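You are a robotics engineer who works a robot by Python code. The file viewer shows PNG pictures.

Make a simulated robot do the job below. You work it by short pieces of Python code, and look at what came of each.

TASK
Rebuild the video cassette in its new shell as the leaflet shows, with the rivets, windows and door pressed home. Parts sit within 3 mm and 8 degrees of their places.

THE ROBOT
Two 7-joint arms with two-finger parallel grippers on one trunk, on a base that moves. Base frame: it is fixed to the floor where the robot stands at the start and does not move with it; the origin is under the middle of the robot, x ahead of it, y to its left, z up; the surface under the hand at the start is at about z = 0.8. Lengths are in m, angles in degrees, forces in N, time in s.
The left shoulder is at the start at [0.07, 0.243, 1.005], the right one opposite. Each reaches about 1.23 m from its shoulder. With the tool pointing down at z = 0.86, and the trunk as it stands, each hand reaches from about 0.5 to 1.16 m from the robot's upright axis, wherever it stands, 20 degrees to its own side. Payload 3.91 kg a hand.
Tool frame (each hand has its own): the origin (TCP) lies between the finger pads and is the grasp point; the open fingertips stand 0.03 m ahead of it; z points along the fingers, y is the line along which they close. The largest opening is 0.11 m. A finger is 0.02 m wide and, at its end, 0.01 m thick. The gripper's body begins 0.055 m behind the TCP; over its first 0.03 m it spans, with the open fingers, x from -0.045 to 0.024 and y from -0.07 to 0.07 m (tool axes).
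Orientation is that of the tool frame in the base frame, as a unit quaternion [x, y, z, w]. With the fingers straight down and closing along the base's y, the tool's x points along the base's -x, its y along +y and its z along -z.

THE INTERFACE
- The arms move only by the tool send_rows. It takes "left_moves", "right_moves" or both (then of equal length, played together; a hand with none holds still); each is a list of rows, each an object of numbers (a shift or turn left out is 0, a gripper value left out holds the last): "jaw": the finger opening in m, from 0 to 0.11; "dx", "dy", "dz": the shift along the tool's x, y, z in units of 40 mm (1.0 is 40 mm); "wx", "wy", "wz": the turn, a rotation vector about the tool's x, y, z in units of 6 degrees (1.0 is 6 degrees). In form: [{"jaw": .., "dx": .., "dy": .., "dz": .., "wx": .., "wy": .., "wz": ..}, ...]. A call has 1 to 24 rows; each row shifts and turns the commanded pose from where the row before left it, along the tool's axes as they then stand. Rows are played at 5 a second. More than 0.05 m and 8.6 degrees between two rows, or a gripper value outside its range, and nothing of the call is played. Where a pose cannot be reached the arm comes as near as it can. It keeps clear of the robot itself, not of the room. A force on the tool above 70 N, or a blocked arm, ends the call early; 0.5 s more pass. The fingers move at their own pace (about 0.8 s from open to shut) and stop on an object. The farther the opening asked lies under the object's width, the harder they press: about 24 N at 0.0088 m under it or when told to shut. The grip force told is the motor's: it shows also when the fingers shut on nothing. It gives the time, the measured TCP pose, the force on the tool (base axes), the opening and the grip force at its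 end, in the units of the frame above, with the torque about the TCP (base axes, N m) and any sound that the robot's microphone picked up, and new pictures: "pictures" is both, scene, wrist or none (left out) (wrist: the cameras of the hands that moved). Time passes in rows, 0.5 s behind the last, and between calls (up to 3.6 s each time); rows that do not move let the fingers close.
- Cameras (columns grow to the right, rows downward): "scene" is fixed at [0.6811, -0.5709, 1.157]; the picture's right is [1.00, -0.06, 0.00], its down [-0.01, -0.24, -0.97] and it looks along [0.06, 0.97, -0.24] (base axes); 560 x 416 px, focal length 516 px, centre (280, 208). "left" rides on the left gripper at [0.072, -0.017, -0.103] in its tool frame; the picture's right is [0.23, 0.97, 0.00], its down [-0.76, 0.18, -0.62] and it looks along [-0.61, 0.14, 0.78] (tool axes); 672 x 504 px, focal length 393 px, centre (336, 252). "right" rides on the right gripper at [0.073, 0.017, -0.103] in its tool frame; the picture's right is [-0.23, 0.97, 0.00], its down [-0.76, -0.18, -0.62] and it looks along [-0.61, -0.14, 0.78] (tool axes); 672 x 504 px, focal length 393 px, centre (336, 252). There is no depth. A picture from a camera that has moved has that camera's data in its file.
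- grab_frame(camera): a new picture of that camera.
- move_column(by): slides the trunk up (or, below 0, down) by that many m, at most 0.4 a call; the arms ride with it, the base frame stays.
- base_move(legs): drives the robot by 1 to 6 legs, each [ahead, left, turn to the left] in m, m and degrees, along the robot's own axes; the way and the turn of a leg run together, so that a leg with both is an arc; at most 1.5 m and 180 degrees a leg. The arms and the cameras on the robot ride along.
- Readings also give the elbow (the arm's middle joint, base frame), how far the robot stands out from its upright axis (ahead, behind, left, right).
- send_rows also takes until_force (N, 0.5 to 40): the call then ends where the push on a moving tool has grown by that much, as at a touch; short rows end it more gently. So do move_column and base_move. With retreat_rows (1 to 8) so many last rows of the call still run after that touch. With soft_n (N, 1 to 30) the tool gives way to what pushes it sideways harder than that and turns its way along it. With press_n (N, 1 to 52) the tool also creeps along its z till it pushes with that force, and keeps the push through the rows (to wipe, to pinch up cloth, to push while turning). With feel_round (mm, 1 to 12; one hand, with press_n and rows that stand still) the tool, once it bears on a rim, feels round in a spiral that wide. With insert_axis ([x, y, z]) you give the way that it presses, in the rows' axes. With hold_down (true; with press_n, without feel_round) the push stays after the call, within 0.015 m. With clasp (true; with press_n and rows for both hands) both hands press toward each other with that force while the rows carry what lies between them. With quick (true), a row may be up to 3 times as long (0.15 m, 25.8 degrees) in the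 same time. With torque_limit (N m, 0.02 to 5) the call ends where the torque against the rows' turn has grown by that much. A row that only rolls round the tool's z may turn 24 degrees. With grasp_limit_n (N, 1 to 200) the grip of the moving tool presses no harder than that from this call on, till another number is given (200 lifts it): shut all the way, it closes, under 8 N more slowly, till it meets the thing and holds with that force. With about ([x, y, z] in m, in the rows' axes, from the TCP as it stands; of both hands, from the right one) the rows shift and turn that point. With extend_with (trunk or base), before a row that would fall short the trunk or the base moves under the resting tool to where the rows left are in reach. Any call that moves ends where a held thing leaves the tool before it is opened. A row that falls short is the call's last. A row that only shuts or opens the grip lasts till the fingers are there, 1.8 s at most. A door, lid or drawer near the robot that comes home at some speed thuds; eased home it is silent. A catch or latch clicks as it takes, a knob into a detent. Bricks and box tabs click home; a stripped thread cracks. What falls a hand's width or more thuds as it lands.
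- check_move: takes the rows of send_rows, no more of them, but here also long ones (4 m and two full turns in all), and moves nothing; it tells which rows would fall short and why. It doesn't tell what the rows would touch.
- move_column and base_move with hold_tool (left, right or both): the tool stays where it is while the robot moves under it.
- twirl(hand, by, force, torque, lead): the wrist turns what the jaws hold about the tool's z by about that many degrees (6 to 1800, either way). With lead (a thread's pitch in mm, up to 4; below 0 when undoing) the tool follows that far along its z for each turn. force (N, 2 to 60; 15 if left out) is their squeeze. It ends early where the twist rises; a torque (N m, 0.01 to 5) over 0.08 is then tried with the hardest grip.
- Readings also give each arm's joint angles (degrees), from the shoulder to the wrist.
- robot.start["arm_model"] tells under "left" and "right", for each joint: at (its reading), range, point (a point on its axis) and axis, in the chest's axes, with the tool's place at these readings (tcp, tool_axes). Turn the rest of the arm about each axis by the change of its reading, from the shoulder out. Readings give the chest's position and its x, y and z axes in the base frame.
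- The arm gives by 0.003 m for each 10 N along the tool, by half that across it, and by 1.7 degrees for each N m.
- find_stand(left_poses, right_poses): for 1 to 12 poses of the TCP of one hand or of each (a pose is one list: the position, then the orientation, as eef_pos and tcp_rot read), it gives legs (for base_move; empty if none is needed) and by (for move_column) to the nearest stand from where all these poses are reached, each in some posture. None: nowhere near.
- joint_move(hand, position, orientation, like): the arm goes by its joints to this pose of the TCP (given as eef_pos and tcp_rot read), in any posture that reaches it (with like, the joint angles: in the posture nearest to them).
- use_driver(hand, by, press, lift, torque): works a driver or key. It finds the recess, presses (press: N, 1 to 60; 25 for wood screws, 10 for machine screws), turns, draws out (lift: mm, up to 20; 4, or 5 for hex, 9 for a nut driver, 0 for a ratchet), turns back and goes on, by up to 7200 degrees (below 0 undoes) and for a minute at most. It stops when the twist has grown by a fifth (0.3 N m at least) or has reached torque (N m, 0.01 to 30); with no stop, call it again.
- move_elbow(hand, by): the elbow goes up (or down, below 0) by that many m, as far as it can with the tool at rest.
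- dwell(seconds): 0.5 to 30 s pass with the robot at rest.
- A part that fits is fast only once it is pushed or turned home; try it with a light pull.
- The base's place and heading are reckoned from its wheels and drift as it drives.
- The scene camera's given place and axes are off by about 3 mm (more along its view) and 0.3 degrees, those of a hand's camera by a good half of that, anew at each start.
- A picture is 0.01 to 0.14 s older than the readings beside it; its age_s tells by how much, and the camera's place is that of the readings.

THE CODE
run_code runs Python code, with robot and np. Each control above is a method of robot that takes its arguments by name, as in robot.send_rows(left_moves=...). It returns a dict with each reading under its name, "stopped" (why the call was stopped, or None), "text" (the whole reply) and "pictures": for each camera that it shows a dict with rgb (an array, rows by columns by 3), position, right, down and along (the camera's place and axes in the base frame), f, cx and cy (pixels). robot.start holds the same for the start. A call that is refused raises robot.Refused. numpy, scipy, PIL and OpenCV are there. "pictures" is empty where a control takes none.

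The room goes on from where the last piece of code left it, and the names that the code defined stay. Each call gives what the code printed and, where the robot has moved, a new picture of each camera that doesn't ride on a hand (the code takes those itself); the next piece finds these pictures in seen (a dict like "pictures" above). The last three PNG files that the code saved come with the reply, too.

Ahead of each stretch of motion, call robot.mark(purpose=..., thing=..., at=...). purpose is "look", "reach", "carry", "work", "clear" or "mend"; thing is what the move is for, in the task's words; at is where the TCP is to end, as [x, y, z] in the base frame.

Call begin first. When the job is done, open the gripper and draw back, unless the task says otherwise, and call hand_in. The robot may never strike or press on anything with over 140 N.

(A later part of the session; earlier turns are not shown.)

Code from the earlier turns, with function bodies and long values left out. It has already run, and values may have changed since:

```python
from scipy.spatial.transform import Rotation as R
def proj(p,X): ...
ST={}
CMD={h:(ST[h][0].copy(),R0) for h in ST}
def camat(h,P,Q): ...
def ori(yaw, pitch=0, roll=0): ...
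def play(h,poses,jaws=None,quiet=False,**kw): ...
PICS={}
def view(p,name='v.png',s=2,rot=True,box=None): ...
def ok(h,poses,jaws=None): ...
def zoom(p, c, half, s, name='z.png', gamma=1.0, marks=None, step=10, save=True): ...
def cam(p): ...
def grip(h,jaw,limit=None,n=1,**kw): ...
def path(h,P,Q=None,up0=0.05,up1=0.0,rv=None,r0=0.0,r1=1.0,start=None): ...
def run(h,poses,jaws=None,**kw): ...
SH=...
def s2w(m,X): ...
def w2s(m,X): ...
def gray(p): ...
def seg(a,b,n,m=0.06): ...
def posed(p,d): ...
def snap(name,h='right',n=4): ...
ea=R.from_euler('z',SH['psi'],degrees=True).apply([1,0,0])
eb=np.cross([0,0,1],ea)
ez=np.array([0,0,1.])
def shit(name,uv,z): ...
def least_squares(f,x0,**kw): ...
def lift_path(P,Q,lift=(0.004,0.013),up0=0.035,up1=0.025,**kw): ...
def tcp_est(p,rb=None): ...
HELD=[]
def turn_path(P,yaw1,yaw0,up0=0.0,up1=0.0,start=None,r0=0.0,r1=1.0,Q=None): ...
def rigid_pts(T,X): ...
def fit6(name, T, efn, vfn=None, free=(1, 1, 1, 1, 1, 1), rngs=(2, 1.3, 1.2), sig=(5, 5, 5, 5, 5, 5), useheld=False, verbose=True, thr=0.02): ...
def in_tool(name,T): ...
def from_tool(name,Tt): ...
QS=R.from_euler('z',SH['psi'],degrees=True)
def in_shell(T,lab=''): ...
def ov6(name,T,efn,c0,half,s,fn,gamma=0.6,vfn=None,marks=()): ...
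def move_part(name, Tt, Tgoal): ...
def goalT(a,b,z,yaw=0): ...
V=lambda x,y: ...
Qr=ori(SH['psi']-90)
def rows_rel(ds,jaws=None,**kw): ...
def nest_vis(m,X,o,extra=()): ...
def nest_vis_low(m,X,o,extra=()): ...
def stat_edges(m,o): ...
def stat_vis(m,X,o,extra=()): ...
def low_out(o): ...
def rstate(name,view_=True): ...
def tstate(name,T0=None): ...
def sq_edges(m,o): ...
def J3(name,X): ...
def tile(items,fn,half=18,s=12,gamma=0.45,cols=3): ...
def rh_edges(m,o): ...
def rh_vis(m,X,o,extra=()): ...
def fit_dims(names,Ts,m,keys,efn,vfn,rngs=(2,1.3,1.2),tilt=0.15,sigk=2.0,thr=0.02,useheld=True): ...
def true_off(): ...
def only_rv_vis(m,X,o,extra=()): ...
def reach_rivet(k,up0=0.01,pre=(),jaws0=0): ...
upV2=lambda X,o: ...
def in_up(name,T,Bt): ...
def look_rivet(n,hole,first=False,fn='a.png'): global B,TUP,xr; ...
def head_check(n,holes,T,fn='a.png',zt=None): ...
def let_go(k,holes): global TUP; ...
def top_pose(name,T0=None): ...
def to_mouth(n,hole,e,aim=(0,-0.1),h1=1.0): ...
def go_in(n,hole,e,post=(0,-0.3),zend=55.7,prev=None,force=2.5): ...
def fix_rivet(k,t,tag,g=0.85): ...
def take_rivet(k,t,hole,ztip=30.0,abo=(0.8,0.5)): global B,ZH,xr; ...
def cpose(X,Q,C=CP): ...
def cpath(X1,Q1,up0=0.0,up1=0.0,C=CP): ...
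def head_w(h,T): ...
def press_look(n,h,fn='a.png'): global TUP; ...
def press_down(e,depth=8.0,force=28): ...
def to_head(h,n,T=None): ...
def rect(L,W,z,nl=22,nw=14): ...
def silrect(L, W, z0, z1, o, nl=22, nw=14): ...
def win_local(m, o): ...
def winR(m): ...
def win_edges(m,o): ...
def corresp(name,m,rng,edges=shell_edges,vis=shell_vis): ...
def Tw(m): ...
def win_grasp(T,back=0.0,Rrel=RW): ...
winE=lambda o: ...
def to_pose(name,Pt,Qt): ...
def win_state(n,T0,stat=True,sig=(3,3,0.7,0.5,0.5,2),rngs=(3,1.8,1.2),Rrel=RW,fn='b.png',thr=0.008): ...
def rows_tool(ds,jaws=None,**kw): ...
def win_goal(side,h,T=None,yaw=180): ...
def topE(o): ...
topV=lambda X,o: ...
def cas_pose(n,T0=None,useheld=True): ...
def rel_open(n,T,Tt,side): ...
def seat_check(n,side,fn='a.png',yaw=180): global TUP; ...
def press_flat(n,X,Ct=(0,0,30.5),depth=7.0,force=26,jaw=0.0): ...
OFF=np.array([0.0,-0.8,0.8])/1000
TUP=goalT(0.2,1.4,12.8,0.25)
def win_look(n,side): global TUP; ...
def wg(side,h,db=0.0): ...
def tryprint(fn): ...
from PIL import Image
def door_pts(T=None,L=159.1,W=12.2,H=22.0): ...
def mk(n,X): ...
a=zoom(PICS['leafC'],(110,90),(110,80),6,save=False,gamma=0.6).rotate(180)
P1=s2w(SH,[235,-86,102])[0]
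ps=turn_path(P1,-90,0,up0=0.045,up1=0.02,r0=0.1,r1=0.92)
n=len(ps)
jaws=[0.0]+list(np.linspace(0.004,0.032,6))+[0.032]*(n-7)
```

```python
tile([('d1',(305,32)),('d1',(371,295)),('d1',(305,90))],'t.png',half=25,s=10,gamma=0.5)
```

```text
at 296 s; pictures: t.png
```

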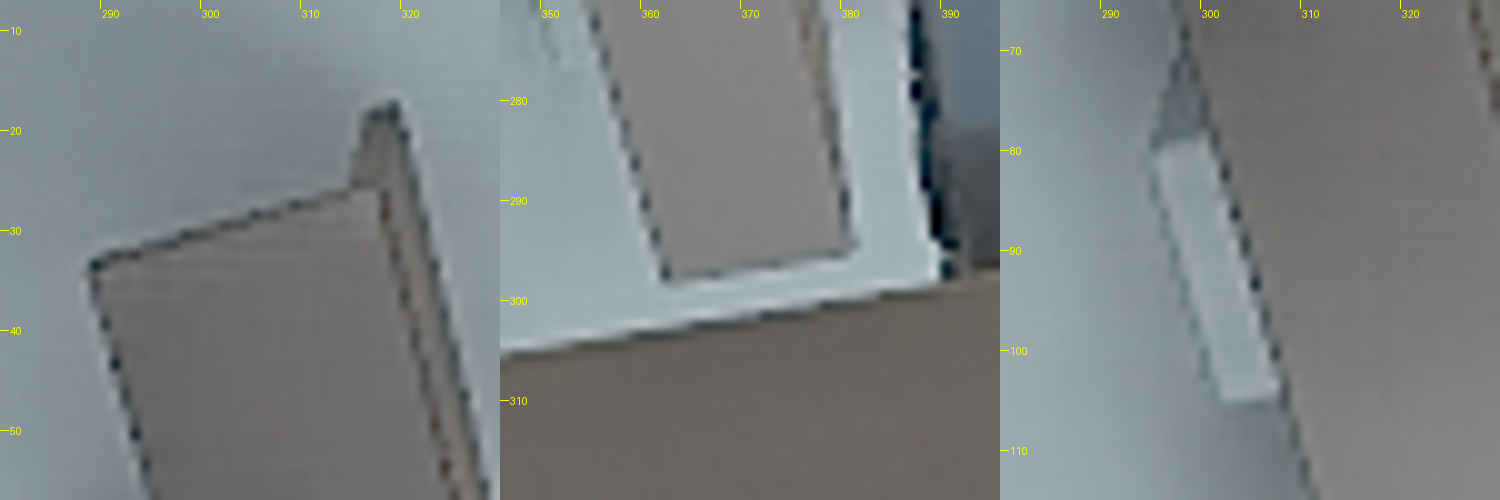

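```python
DR=dict(L=159.1,W=12.4,H=22.0,t=1.6,f=2.0)
def door_edges(m,o):
    L,W,H,t,f=m['L']/2,m['W']/2,m['H'],m['t'],m['f']; E=[]; hide=np.array([0,0,-500.])
    def add(a,b,n,vis=True,mm=0.1):
        X,T=seg(a,b,n,mm); E.append((X+(0 if vis else hide),T))
    add((-W,-L,0),(-W,L,0),50,True,0.02); add((W,-L,0),(W,L,0),50,True,0.02)
    add((W,-L,-H),(W,L,-H),50,o[0]>W+4,0.02)
    for s in (1,-1):
        ev=o[1]*s>L+2
        add((-W,s*L,0),(W,s*L,0),10,not ev or abs(o[1])-L>0.45*o[2],0.12)
        add((-W,s*L,-f),(W-t,s*L,-f),10,ev,0.12)
        add((W,s*L,-H),(W,s*L,0),6,ev,0.2); add((W-t,s*L,-H),(W-t,s*L,-f),6,ev,0.2)
        add((W-t,s*L,-H),(W,s*L,-H),2,ev,0.35)
    return np.vstack([e[0] for e in E]),np.vstack([e[1] for e in E])
doorV=lambda X,o:X[:,2]>-100
doorE=lambda o:door_edges(DR,o)
p=PICS['d1']; p['d']=np.zeros(6); p['pose']=posed(p,p['d'])
for uv in [(288.6,33.2),(317.9,25.2),(362.5,298.6),(381.3,295.3)]: print(shit('d1',uv,21.8).round(2))
for uv in [(319.6,16.7),(316.3,17.7)]: print(shit('d1',uv,-0.2).round(2))
print('tcp',w2s(SH,p['pose'][0])[0].round(2),(Qr.inv()*p['pose'][1]).as_rotvec(degrees=True).round(2))
T=goalT(235,-119.7,21.8,0.3)
T=fit6('d1',T,doorE,doorV,free=(1,1,0,0,0,1),rngs=(4,2.5,1.5)); in_shell(T,'door')
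m,out=fit_dims(['d1'],{'d1':T},DR,['W','t'],door_edges,doorV,useheld=False,tilt=0.2)
TD=out['d1']
ov6('d1',TD,lambda o:door_edges(m,o),(330,160),(60,150),4,'o.png',vfn=doorV)
```

```text
[229.11 -40.8   21.8 ]
[241.59 -40.8   21.8 ]
[ 229.38 -198.95   21.8 ]
[ 241.85 -198.77   21.8 ]
[241.51 -40.69  -0.2 ]
[239.97 -40.73  -0.2 ]
tcp [236.6  -86.78 102.33] [0.22 0.13 0.25]
d1 n 162 med 0.33 x [ 0.59 -0.76 -0.22]
door at [ 235.6  -120.46   21.8 ] rot [0.   0.   0.08]
{'W': 11.79, 't': 1.46}
d1 157 0.15 [ 236.07 -119.85   26.46] [-0.01 -0.35  0.09]
o.png origin 270 10 scale 4
at 296 s; pictures: o.png
```

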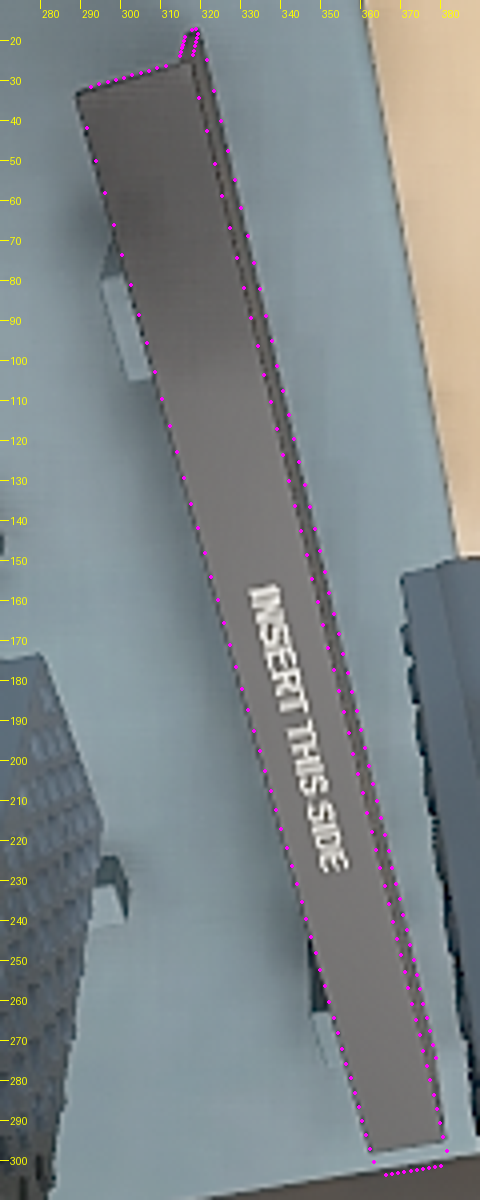

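```python
DR.update(L=158.0,W=12.4,t=1.5)
T=goalT(235.5,-119.8,21.8,0.08)
TD=fit6('d1',T,doorE,doorV,free=(1,1,0,0,0,1),rngs=(2,1.3,1.2)); c,rv=in_shell(TD,'door')
Qg=ori(SH['psi']-90+rv[2])
def door_tcp(T,dz,off=38.0): 
    X=T[0]+T[1].apply([0,off/1000,0])+ez*(30.6+dz)/1000
    return X-Qg.apply([0,-0.00025,0])
tg=to_pose('d1',door_tcp(TD,5.0),Qg)
ps=path('right',tg[0],tg[1],up0=0,up1=0.015)
print(len(ps))
r=run('right',ps,[0.024]*len(ps))
snap('d2'); p=PICS['d2']; p['d']=np.zeros(6); p['pose']=posed(p,p['d'])
print('tcp',w2s(SH,p['pose'][0])[0].round(2),(Qr.inv()*p['pose'][1]).as_rotvec(degrees=True).round(2))
T2=fit6('d2',TD,doorE,doorV,free=(1,1,0,0,0,1),rngs=(4,2.5,1.5)); in_shell(T2,'door')
view(PICS['d2'],'v.png')
```

```text
d1 n 161 med 0.28 x [ 0.07 -0.1   0.01]
door at [ 235.57 -119.9    21.8 ] rot [0.   0.   0.09]
2
t 296.4 stopped None pos [0.8446, 0.3735, 0.8649] rot [0.62, 0.785, 0.001, 0.003] F [1.0, 0.2, -0.9] T [-0.03, -0.03, 0.01] w 0.0243 gf 0.1
    ["right joints allow a turn about the tool's z of: [200.0, -140.0]"]
tcp [235.17 -81.17  57.15] [-0.26 -0.17  0.39]
d2 n 92 med 0.16 x [-0.71 -0.01 -0.  ]
door at [ 234.85 -119.91   21.8 ] rot [0.   0.   0.09]
at 296 s; pictures: scene, v.png
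```

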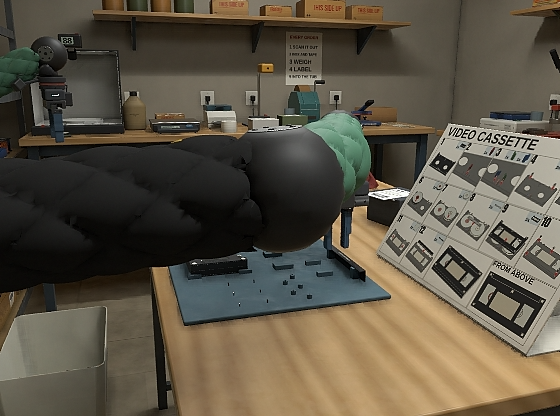

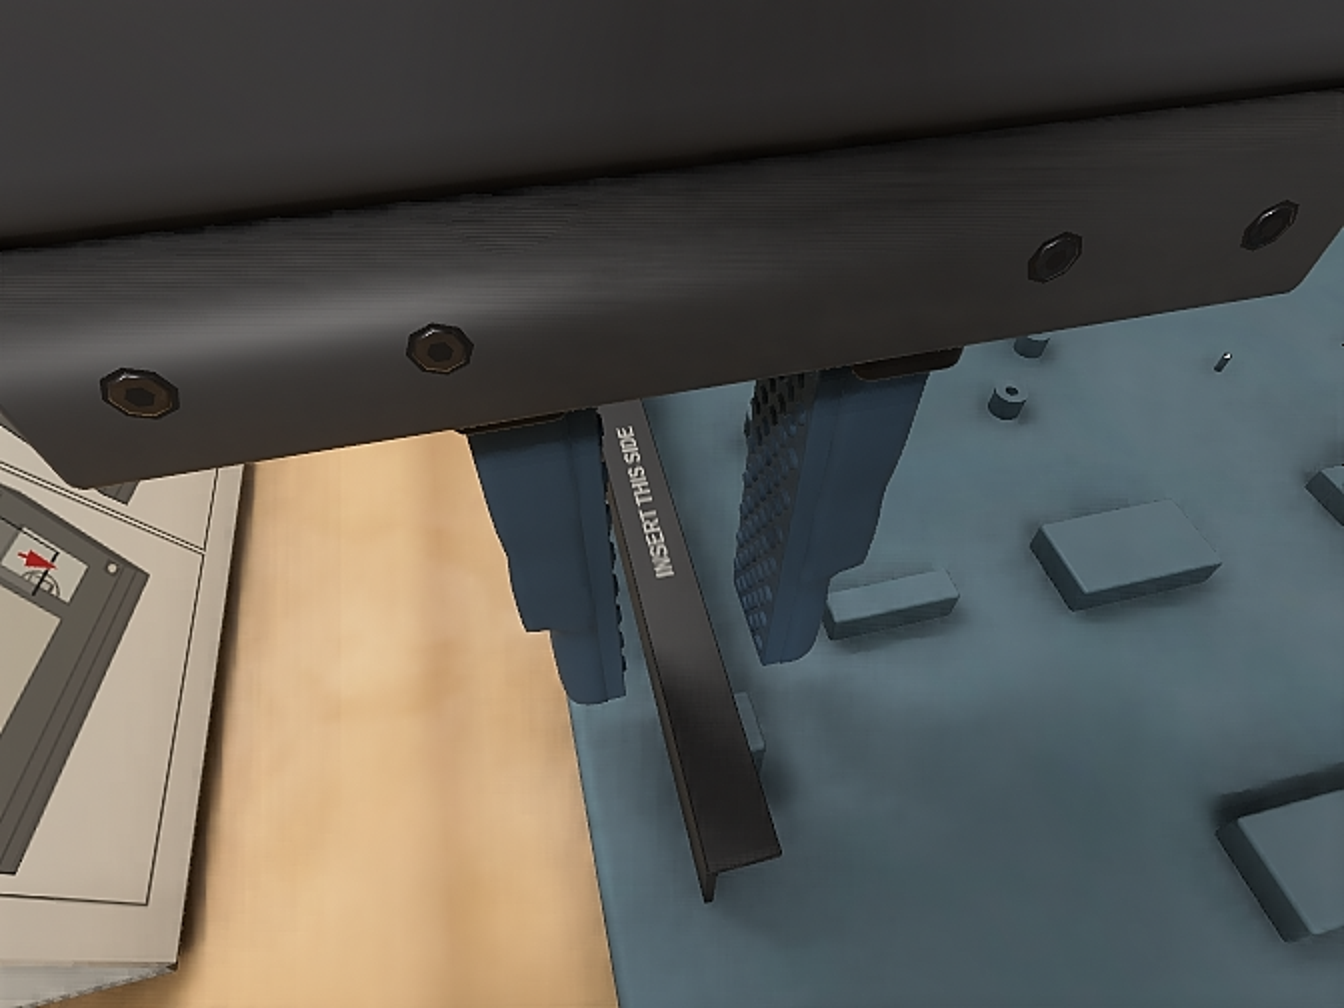

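```python
from scipy.ndimage import map_coordinates, gaussian_filter
def rectify(n,T,us,vs,z=0.0):
    p=PICS[n]; U,Vv=np.meshgrid(us,vs,indexing='ij'); X=np.c_[U.ravel(),Vv.ravel(),np.full(U.size,z)]
    uv=proj(cam(p),rigid_pts(T,X))-0.5
    return map_coordinates(gray(p),[uv[:,1],uv[:,0]],order=1,mode='nearest').reshape(U.shape)
us=np.arange(-4,4.01,0.2); vs=np.arange(-28,28.01,0.2)
A=rectify('d1',TD,us,vs); B=rectify('d2',T2,us,vs)
im=np.vstack([A,B]); Image.fromarray((np.clip(im/im.max(),0,1)*255).astype(np.uint8)).resize((im.shape[1]*4,im.shape[0]*4),Image.BICUBIC).save('r.png')
nz=lambda A:(lambda a:(a-a.mean())/a.std())(gaussian_filter(A,1.5)-gaussian_filter(A,12))
TEX=nz(A)
def text_shift(n,T,v0=-26,v1=26):
    k=(vs>=v0)&(vs<=v1)
    f=lambda x:(nz(rectify(n,T,us+x[0],vs+x[1]))-TEX)[:,k].ravel()
    best=min(np.arange(-3,3.1,0.3),key=lambda s:(f([0,s])**2).sum())
    r=least_squares(f,[0,best],diff_step=None,x_scale=0.1,jac='3-point'); return r.x,np.sqrt((r.fun**2).mean())
for z in (21.0,21.8,22.6):
    Tz=fit6('d2',goalT(234.85,-119.9,z,0.09),doorE,doorV,free=(1,1,0,0,0,1),verbose=False)
    print(z,w2s(SH,Tz[0])[0].round(2),text_shift('d2',Tz),text_shift('d2',Tz,-26,-10)[0],text_shift('d2',Tz,10,26)[0])
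for n,Tq in (('d1',TD),('d2',T2)):
    m,out=fit_dims([n],{n:Tq},DR,['t'],door_edges,doorV,useheld=False,tilt=0.15)
```

```text
21.0 [ 234.72 -120.08   21.  ] (array([-0.1798, -0.6838]), np.float32(0.18817663)) [-0.2062 -0.8603] [-0.1602 -0.5521]
21.8 [ 234.85 -119.91   21.8 ] (array([-0.2064, -0.2308]), np.float32(0.17040467)) [-0.251  -0.3034] [-0.1672 -0.1916]
22.6 [ 235.   -119.73   22.6 ] (array([-0.2386,  0.2251]), np.float32(0.17603026)) [-0.3023  0.2563] [-0.1778  0.1712]
{'t': 1.59}
d1 163 0.21 [ 235.39 -120.13   20.12] [ 0.   -0.24  0.08]
{'t': 1.68}
d2 91 0.11 [ 234.79 -119.98   21.52] [-0.01  0.05  0.  ]
at 296 s; pictures: r.png
```

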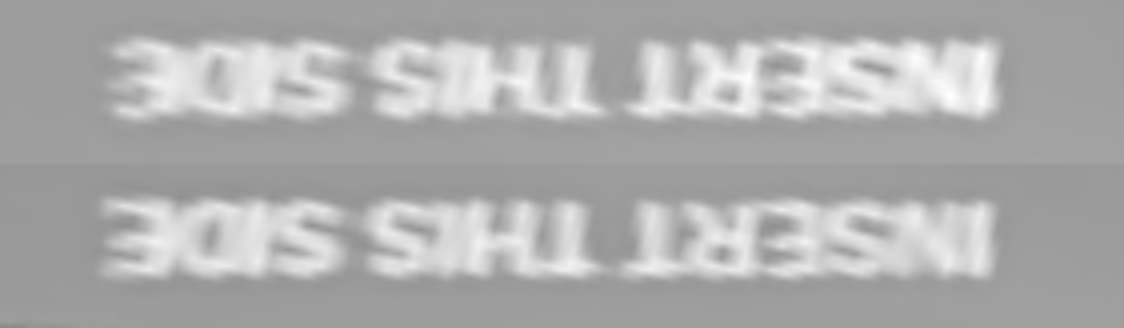

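```python
T2=goalT(234.85,-119.9,21.95,0.06)
tg=to_pose('d2',door_tcp(T2,-1.9),Qg)
Pc,Qc=CMD['right']
ps=[(Pc+(tg[0]-Pc)*s,tg[1]) for s in (0.55,1.0)]
r=play('right',ps,[0.018,0.018],until_force=4)
def door_meas(n,T0):
    p=PICS[n]; p['d']=np.zeros(6); p['pose']=posed(p,p['d'])
    print('tcp',w2s(SH,p['pose'][0])[0].round(2),(Qr.inv()*p['pose'][1]).as_rotvec(degrees=True).round(2))
    T=fit6(n,T0,doorE,doorV,free=(1,1,0,0,0,1),rngs=(4,2.5,1.5),verbose=False)
    m,out=fit_dims([n],{n:T},DR,['t'],door_edges,doorV,useheld=False,tilt=0.15)
    Tt=in_tool(n,out[n]); c=Tt[0]+Tt[1].apply([0,0.038,0])
    print('in tool: point over grip',(c*1000).round(2),'rot',((Qr.inv()*QS).inv()*Tt[1]).as_rotvec(degrees=True).round(2))
    return T,out[n]
snap('d3'); Ta,Tb=door_meas('d3',T2)
for z in (21.2,22.0,22.8):
    c=w2s(SH,Ta[0])[0]; Tz=fit6('d3',goalT(c[0],c[1],z,0.09),doorE,doorV,free=(1,1,0,0,0,1),verbose=False)
    print(z,w2s(SH,Tz[0])[0].round(2),text_shift('d3',Tz,5,26))
view(PICS['d3'],'v.png')
```

```text
t 297.1 stopped None pos [0.845, 0.3716, 0.8577] rot [0.613, 0.79, 0.0, 0.001] F [0.3, 0.9, -0.3] T [0.0, 0.01, 0.01] w 0.0177 gf 0.1
    ["right joints allow a turn about the tool's z of: [200.0, -140.0]"]
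tcp [236.08 -82.19  50.67] [-0.01  0.1  -0.54]
{'t': 1.49}
d3 75 0.12 [ 236.03 -118.98   23.7 ] [-0.02  0.06  0.43]
in tool: point over grip [ 1.16 -0.32 26.98] rot [-0.12  0.07 -0.11]
21.2 [ 235.54 -119.52   21.2 ] (array([-0.2017,  0.0071]), np.float32(0.2966789))
22.0 [ 235.72 -119.35   22.  ] (array([-0.2461,  0.4116]), np.float32(0.29811066))
22.8 [ 235.87 -119.18   22.8 ] (array([-0.2671,  0.8123]), np.float32(0.30322453))
at 297 s; pictures: scene, v.png
```

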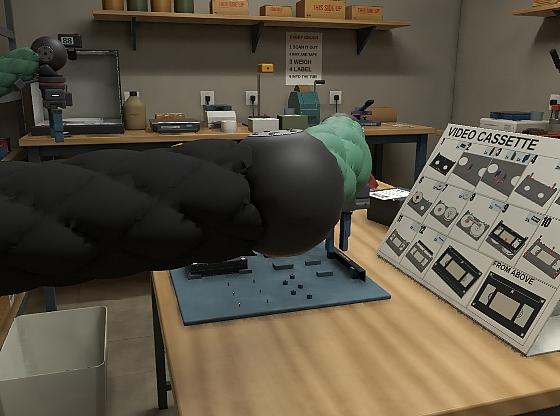

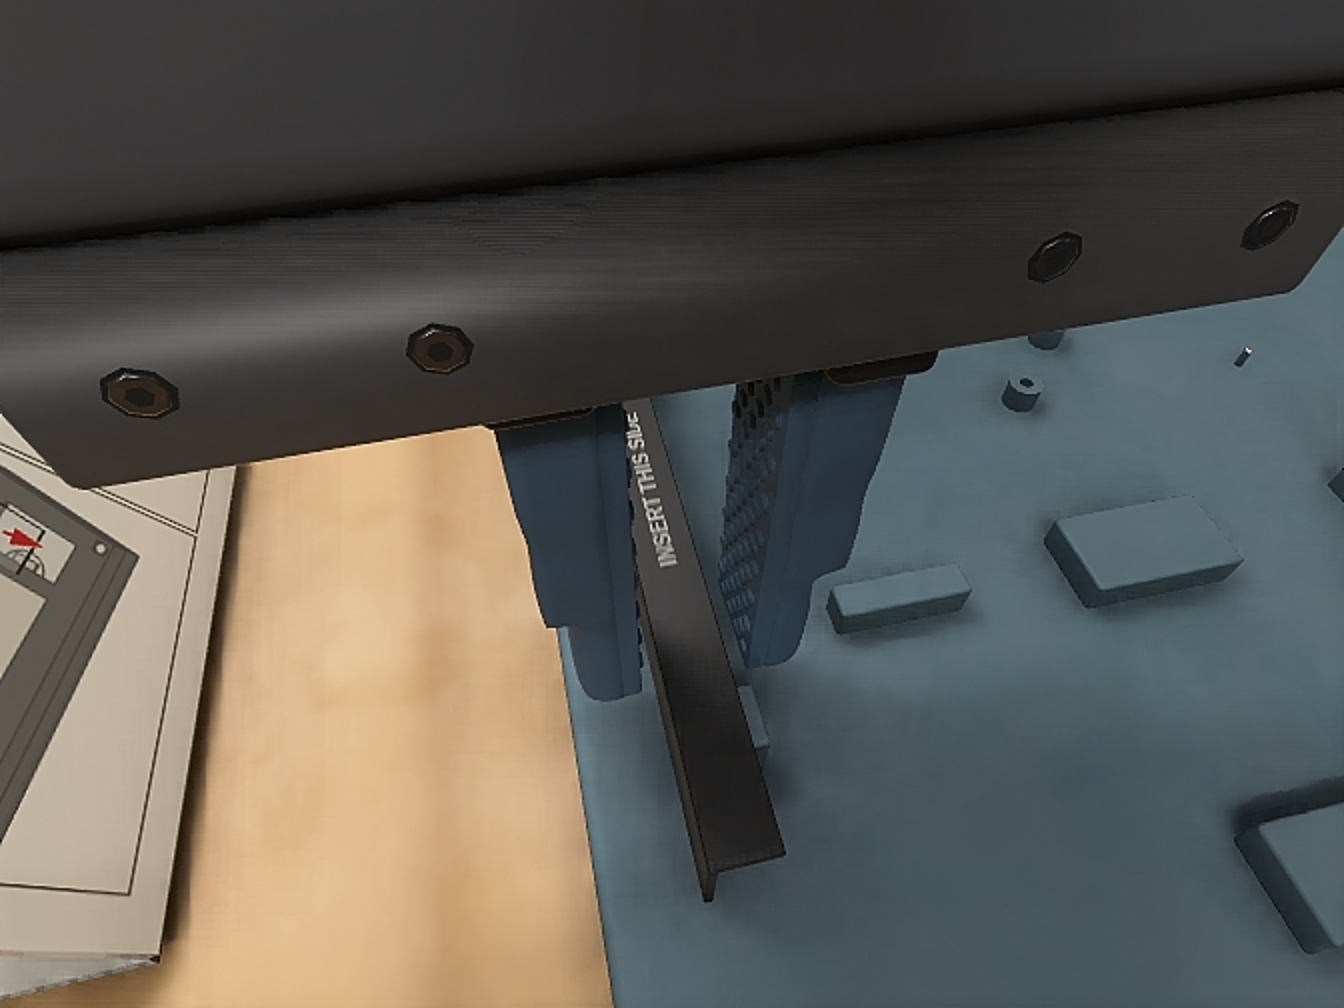

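```python
def corners(n,pts,z): return np.array([shit(n,V(*q),z) for q in pts])
B1=corners('d2',[(1043,524),(1172,499),(1222,563),(1088,594)],8.0); B2=corners('d2',[(1238,820),(1316,941)],8.0); B3=corners('d2',[(831,592),(944,569),(959,595),(844,619)],8.0)
print(B1.round(1),B2.round(1),B3.round(1))
I0=(goalT(0,0,0,0))
MB=dict(a0=B1[:,0].min(),a1=B1[:,0].max(),b0=B1[:,1].min(),b1=B1[:,1].max(),c0=B3[:,0].min(),c1=B3[:,0].max(),d0=B3[:,1].min(),d1=B3[:,1].max())
# photometric: patches on known planes from d2, found again in d3
def patch(n,X,d=None,pose=None):
    p=PICS[n]; P,Q=pose or p['pose']; uv=proj(camat('right',P,Q),s2w(SH,X))-0.5
    return map_coordinates(gaussian_filter(gray(p),0.7),[uv[:,1],uv[:,0]],order=1,mode='nearest')
def grid(a0,a1,b0,b1,z,st=0.3):
    A,B=np.meshgrid(np.arange(a0,a1,st),np.arange(b0,b1,st),indexing='ij'); return np.c_[A.ravel(),B.ravel(),np.full(A.size,z)]
G=[grid(q[0]-4,q[0]+4,q[1]-4,q[1]+4,8.0) for q in list(B1)+list(B2[:1])+list(B3[1:3])]
G+=[grid(226.5,232.5,-44,-37,21.95),grid(238,244,-44,-37,21.95),grid(231.5,238.5,-112,-95,21.95),grid(230.5,236,-135,-115,21.95)]
nm=lambda a:(a-a.mean())/(a.std()+0.01)
ref=[nm(patch('d2',g)) for g in G]
def rel(n,x0=np.zeros(6),use=None):
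    p=PICS[n]; use=use or range(len(G))
    f=lambda x:np.r_[np.concatenate([(nm(patch(n,G[i],pose=posed(p,x)))-ref[i]) for i in use])*0.5,x[3:]/0.3]
    from scipy.optimize import approx_fprime
    x=x0.copy()
    for it in range(12):
        r0=f(x); J=np.array([(f(x+e*0.02)-f(x-e*0.02))/0.04 for e in np.eye(6)]).T; x-=np.linalg.lstsq(J,r0,rcond=None)[0]
    return x,np.sqrt((f(x)**2).mean())
x,e=rel('d3',np.r_[(ea*0.85+eb*0.5),0,0,0]); print(x.round(2),e)
P,Q=posed(PICS['d3'],x); print('d3 tcp in d2 frame',w2s(SH,P)[0].round(2),(Qr.inv()*Q).as_rotvec(degrees=True).round(2),'tip',w2s(SH,P+Q.apply([0,-0.00025,0.0306]))[0].round(2))
```

```text
[[ 141.1 -100.4    8. ]
 [ 106.5  -99.8    8. ]
 [ 107.   -80.4    8. ]
 [ 141.6  -80.2    8. ]] [[141.9 -29.8   8. ]
 [142.4  -9.5   8. ]] [[197.3 -94.4   8. ]
 [169.9 -94.1   8. ]
 [169.8 -86.8   8. ]
 [197.1 -87.1   8. ]]
[-0.49 -0.36  1.21  0.1  -0.02 -0.06] 0.06781564425731458
d3 tcp in d2 frame [235.52 -82.42  51.88] [-0.05  0.19 -0.48] tip [235.3  -82.32  21.28]
at 297 s; pictures: none, as the robot has not moved
```

```python
r=rows_rel([(-0.4,0,-1.4)],[0.018])
snap('d4'); p=PICS['d4']; p['d']=np.zeros(6); p['pose']=posed(p,p['d'])
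def rel_show(n,Pguess):
    p=PICS[n]; x0=np.r_[(Pguess-tcp_est(p)[0])*1000,0,0,0]
    x,e=rel(n,x0); P,Q=posed(p,x); p['pose']=(P,Q); p['d']=x
    print(n,x.round(2),round(e,3),'tcp',w2s(SH,P)[0].round(2),(Qr.inv()*Q).as_rotvec(degrees=True).round(2),'tip',w2s(SH,P+Q.apply([0,-0.00025,0.0306]))[0].round(2))
rel_show('d4',s2w(SH,[235.1,-82.4,50.5])[0])
```

```text
t 297.6 stopped None pos [0.8453, 0.373, 0.8562] rot [0.613, 0.79, 0.0, 0.001] F [-0.4, 0.4, -0.9] T [0.0, 0.02, 0.07] w 0.0177 gf 0.0
    ["right joints allow a turn about the tool's z of: [200.0, -140.0]"]
d4 [-1.3  -1.    1.58  0.06 -0.12 -0.04] 0.115 tcp [234.55 -82.16  50.31] [-0.14  0.08 -0.52] tip [234.38 -82.12  19.71]
at 298 s; pictures: scene
```

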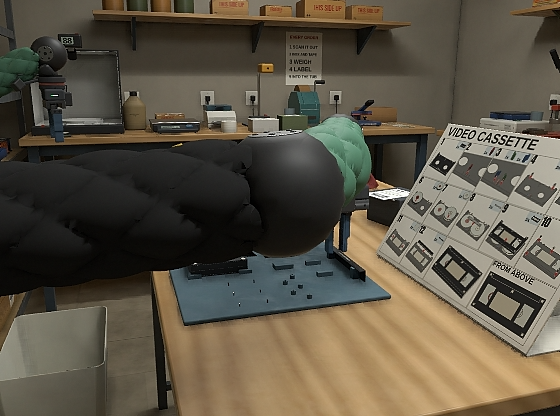

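```python
r=grip('right',0.0,limit=16)
snap('d5'); p=PICS['d5']; p['d']=np.zeros(6); p['pose']=posed(p,p['d'])
Gall=G; 
def rel_show(n,Pguess,use=None):
    p=PICS[n]; x0=np.r_[(Pguess-tcp_est(p)[0])*1000,0,0,0]
    x,e=rel(n,x0,use); P,Q=posed(p,x); p['pose']=(P,Q); p['d']=x
    print(n,x.round(2),round(e,3),'tcp',w2s(SH,P)[0].round(2),(Qr.inv()*Q).as_rotvec(degrees=True).round(2),'tip',w2s(SH,P+Q.apply([0,-0.00025,0.0306]))[0].round(2))
rel_show('d5',s2w(SH,[234.55,-82.2,50.3])[0],use=list(range(7)))
T5=fit6('d5',T2,doorE,doorV,free=(1,1,0,0,1,1),rngs=(3,2,1.3),sig=(5,5,5,5,2,2)); in_shell(T5,'door')
Tt=in_tool('d5',T5); print('in tool',((Tt[0]+Tt[1].apply([0,0.038,0]))*1000).round(2),((Qr.inv()*QS).inv()*Tt[1]).as_rotvec(degrees=True).round(2))
view(PICS['d5'],'v.png')
ov6('d5',T5,doorE,(320,130),(50,100),6,'o.png',vfn=doorV)
```

```text
t 298.7 stopped None pos [0.8447, 0.3722, 0.8566] rot [0.613, 0.79, -0.001, 0.0] F [-1.5, -0.1, 2.2] T [0.02, 0.02, 0.0] w 0.0123 gf 13.3
    ["right joints allow a turn about the tool's z of: [200.0, -140.0]"]
d5 [-0.71 -0.47  1.14  0.04 -0.07 -0.05] 0.074 tcp [234.85 -82.12  49.71] [ 0.08  0.07 -0.5 ] tip [234.56 -82.09  19.11]
d5 n 56 med 0.18 x [ 0.38  0.63 -0.1   0.6 ]
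door at [ 235.23 -119.26   21.95] rot [ 0.   -0.1   0.66]
in tool [ 0.82 -0.02 27.77] [-0.07 -0.18  0.16]
o.png origin 270 30 scale 6
at 299 s; pictures: scene, v.png, o.png
```

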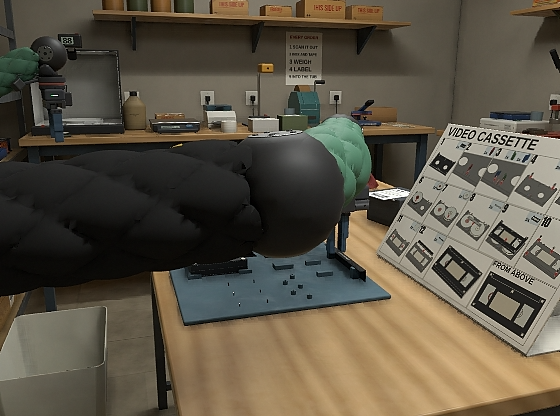

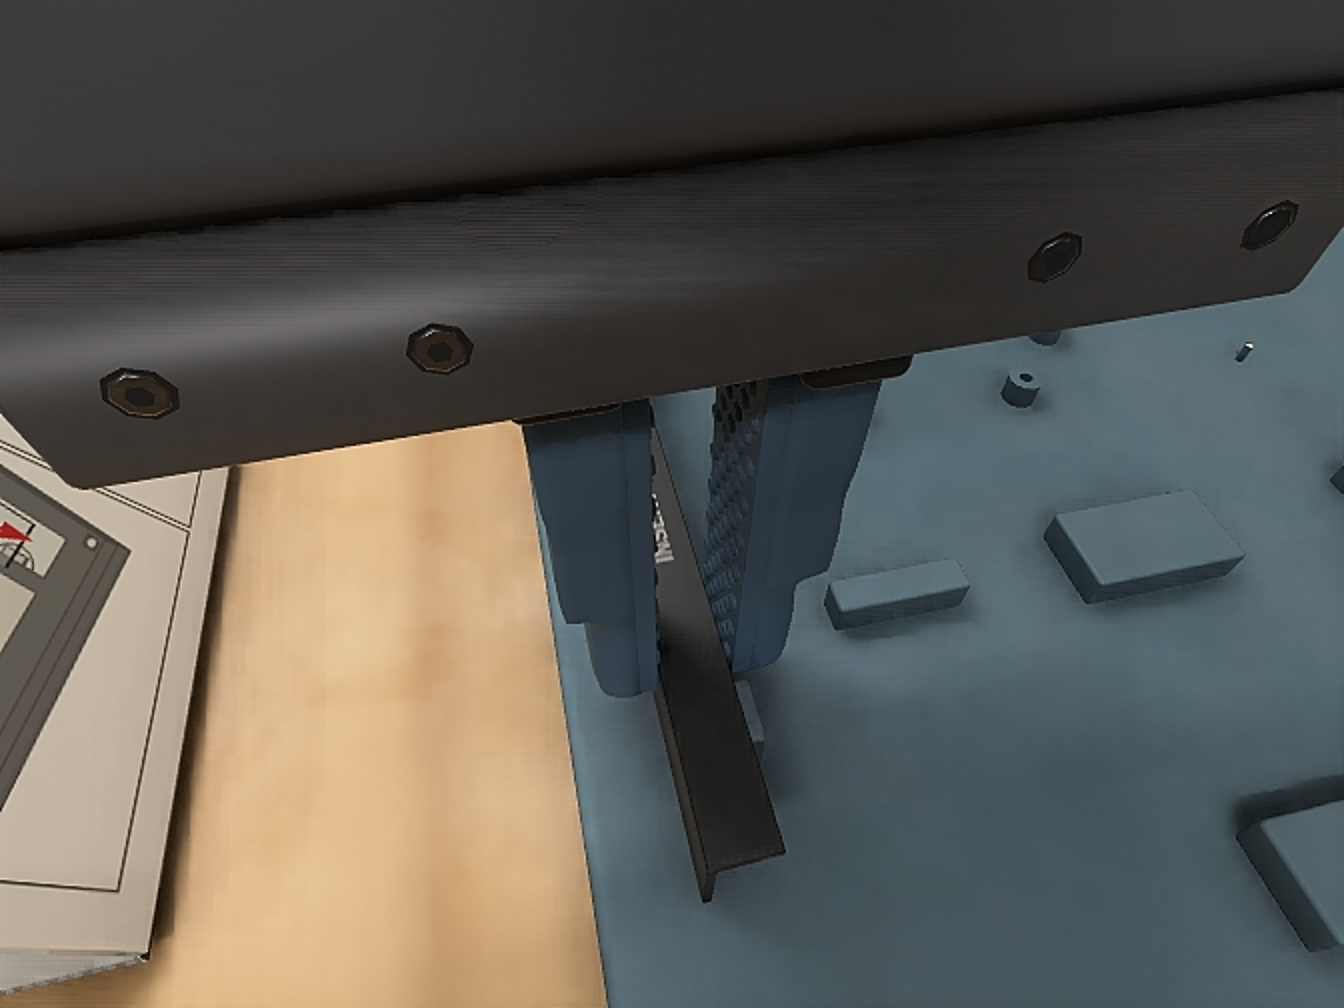

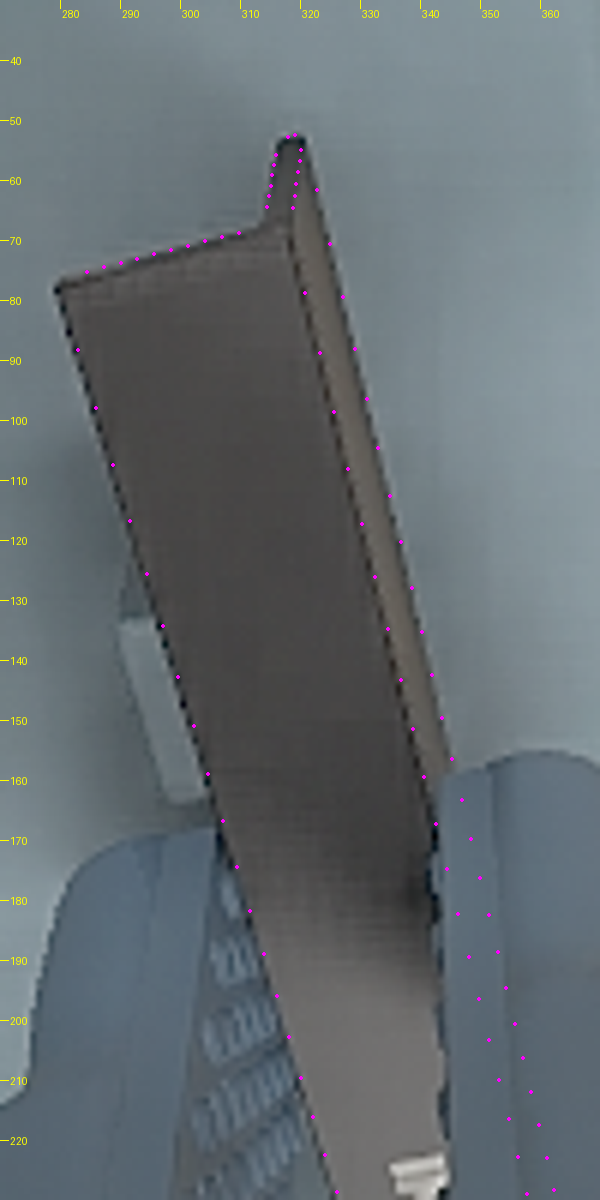

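```python
DT=Tt
CAS=TUP
def door_goal(Tc,du=0.0,dv=0.0,dz=0.0): # door frame (flange top centre) in the cassette's upper frame
    return (Tc[0]+Tc[1].apply(np.array([56.5-6.25+du,dv,12.0+dz])/1000),Tc[1])
Tc=goalT(0.2,1.3,12.8,0)
tg=move_part('d5',DT,door_goal(Tc,0.0,0,22+5.0))
robot.mark(purpose='carry',thing='door',at=move_part('d5',DT,door_goal(Tc,0,0,2.8))[0].round(4).tolist())
ps=lift_path(tg[0],tg[1],lift=(0.004,0.014,0.027),up0=0.022,up1=0.02)
print(np.array([w2s(SH,p)[0] for p,q in ps]).round(0))
r=run('right',ps)
HELD.append(((-118,-7,27),(42,7,51)))
snap('d6'); view(PICS['d6'],'v.png')
```

```text
[[234. -82.  53.]
 [234. -82.  63.]
 [234. -82.  76.]
 [222. -75.  91.]
 [194. -56.  95.]
 [160. -34.  97.]
 [124. -10.  97.]
 [ 90.  12.  96.]
 [ 61.  31.  93.]
 [ 49.  39.  79.]]
t 301.3 stopped None pos [0.6363, 0.4461, 0.8866] rot [0.618, 0.786, -0.003, -0.002] F [-0.9, 0.6, -0.3] T [-0.02, 0.04, 0.03] w 0.0123 gf 12.8
    ["right joints allow a turn about the tool's z of: [180.0, -160.0]"]
at 301 s; pictures: scene, v.png
```

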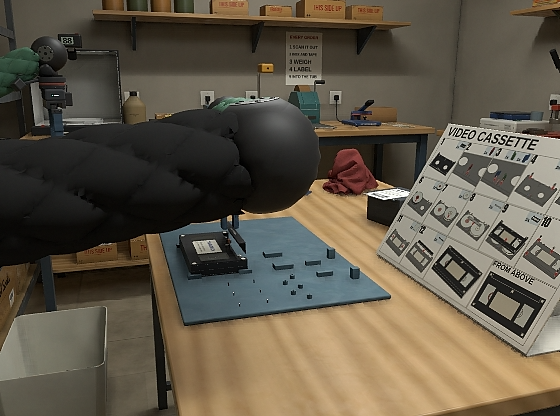

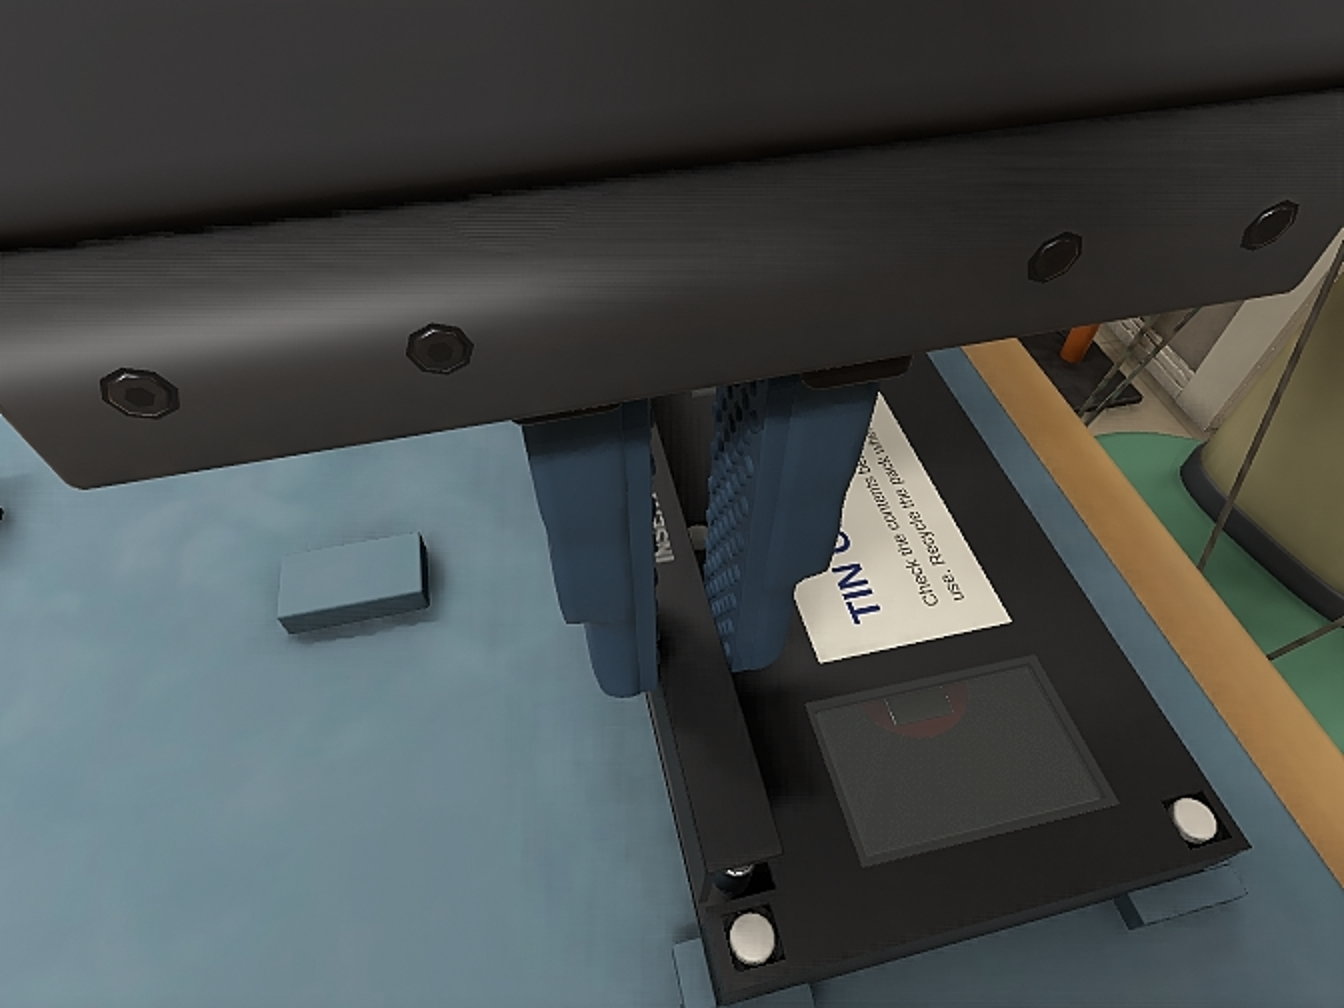

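```python
Tc=cas_pose('d6')
def door_rel(n,Tc,Tt=None,verbose=True):
    T=from_tool(n,Tt or DT); Ri=Tc[1].inv()
    f=lambda X:Ri.apply(T[0]+T[1].apply(np.array(X)/1000)-Tc[0])*1000
    print('door in cassette: rot',(Ri*T[1]).as_rotvec(degrees=True).round(2),'centre top',f([0,0,0]).round(2))
    print('   face foot outer L',f([6.2,79,-22]).round(2),'R',f([6.2,-79,-22]).round(2),' flange rear L',f([-6.2,79,0]).round(2),'R',f([-6.2,-79,0]).round(2))
    P,Q=PICS[n]['pose']; print('   rear tip',(Ri.apply(P+Q.apply([0,-0.009,0.0306])-Tc[0])*1000).round(2))
door_rel('d6',Tc)
p=PICS['d6']; c=cam(p); Td=from_tool('d6',DT); o=Td[1].inv().apply(c['position']-Td[0])*1000; X,_=doorE(o); X=X[doorV(X,o)]
ov6('d6',Tc,topE,(310,85),(60,85),7,'o.png',gamma=0.4,vfn=topV,marks=[(proj(c,rigid_pts(Td,X)),(0,255,0))])
zoom(p,(310,85),(60,85),7,'z.png',gamma=0.4)
```

```text
d6 n 172 med 0.16 x [-0.05  0.01 -0.1   0.06  0.06 -0.03]
  cassette at [-0.94  0.82 13.48] rot [ 0.07  0.06 -0.13]
door in cassette: rot [-0.08  0.19  0.21] centre top [51.26  1.11 37.79]
   face foot outer L [57.1  80.1  15.66] R [ 57.67 -77.9   15.89]  flange rear L [44.77 80.09 37.7 ] R [ 45.34 -77.91  37.93]
   rear tip [42.12 38.28 34.96]
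o.png origin 250 0 scale 7
z.png origin 250 0 scale 7
at 301 s; pictures: o.png, z.png
```

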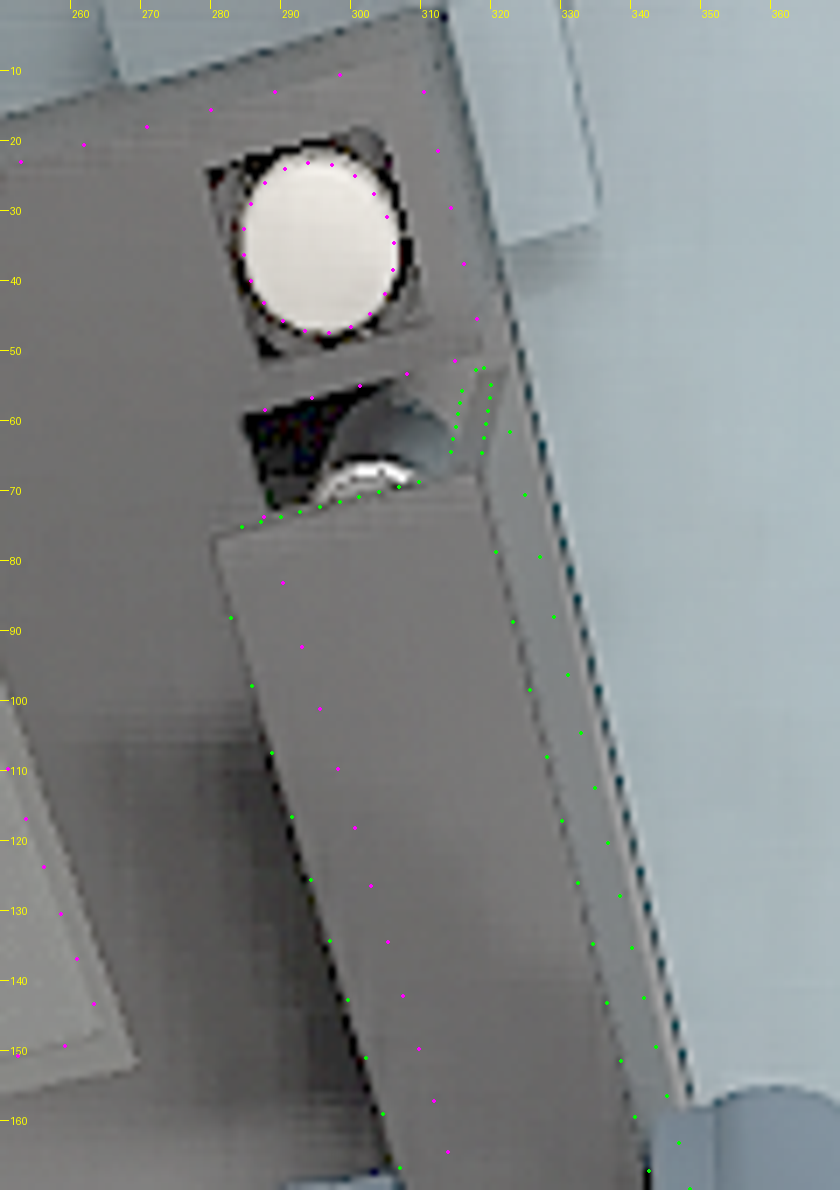

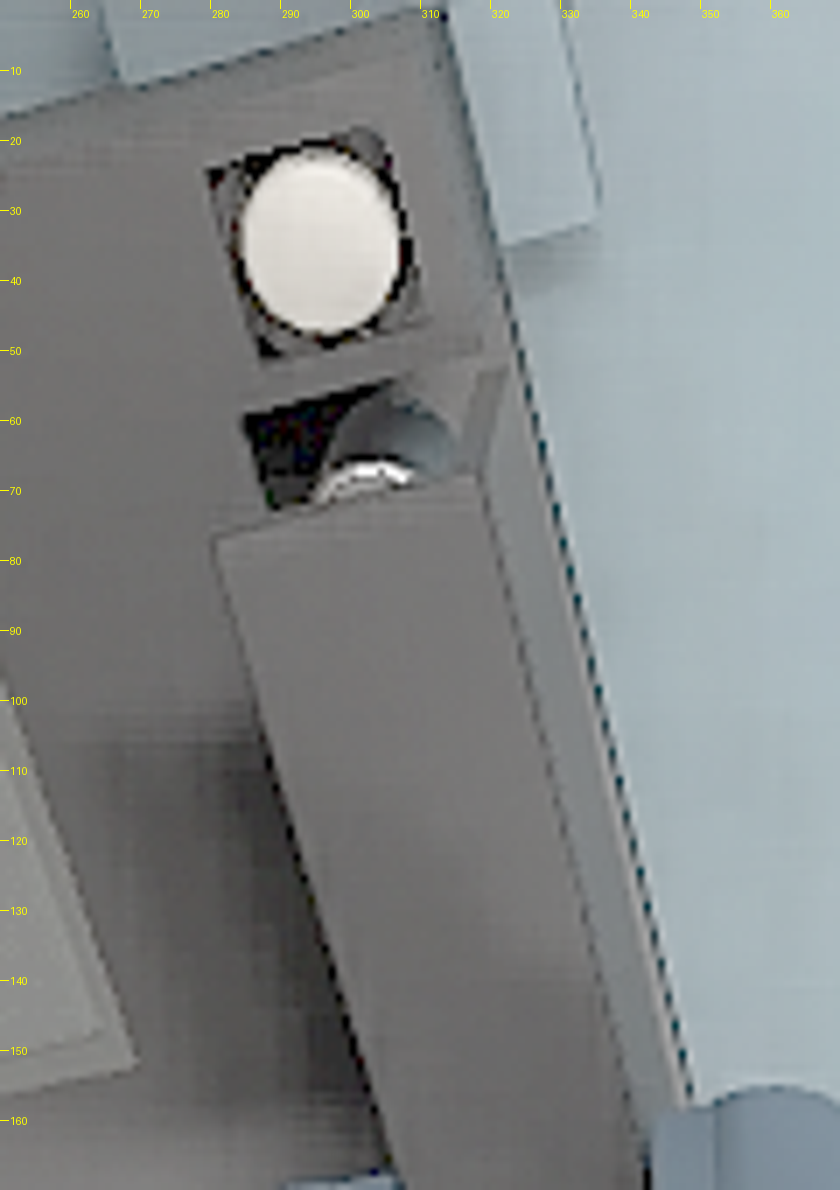

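```python
Td6=fit6('d6',(Td[0],Td[1]*R.from_euler('y',-2.3,degrees=True)),doorE,doorV,free=(1,1,0,0,1,1),rngs=(1.5,1.2,1.0),sig=(2,2,2,2,3,0.3),thr=0.008)
Tt6=in_tool('d6',Td6); print('in tool',((Tt6[0]+Tt6[1].apply([0,0.038,0]))*1000).round(2),((Qr.inv()*QS).inv()*Tt6[1]).as_rotvec(degrees=True).round(2))
door_rel('d6',Tc,Tt6)
def contrast(n,c0,half,s,lo,hi,marks=None):
    p=dict(PICS[n]); p['rgb']=np.clip((p['rgb'].astype(float)-lo)/(hi-lo),0,1)*255
    return zoom(p,c0,half,s,save=False,marks=marks)
o=Td6[1].inv().apply(c['position']-Td6[0])*1000; X,_=doorE(o); X=X[doorV(X,o)]
a=contrast('d6',(315,105),(45,65),8,15,70); b=contrast('d6',(315,105),(45,65),8,15,70,[(proj(c,rigid_pts(Td6,X)),(0,255,0))])
W=Image.new('RGB',(a.width*2,a.height)); W.paste(a,(0,0)); W.paste(b,(a.width,0)); W.save('z.png')
```

```text
d6 n 57 med 0.25 x [-0.44  0.21 -1.21 -0.25]
in tool [ 1.03 -0.29 27.78] [-0.06 -3.69 -0.09]
door in cassette: rot [-0.07 -3.32 -0.04] centre top [50.81  1.32 37.78]
   face foot outer L [58.33 80.29 16.08] R [ 58.22 -77.71  16.27]  flange rear L [44.68 80.32 37.32] R [ 44.57 -77.68  37.51]
   rear tip [42.12 38.28 34.96]
at 301 s; pictures: z.png
```

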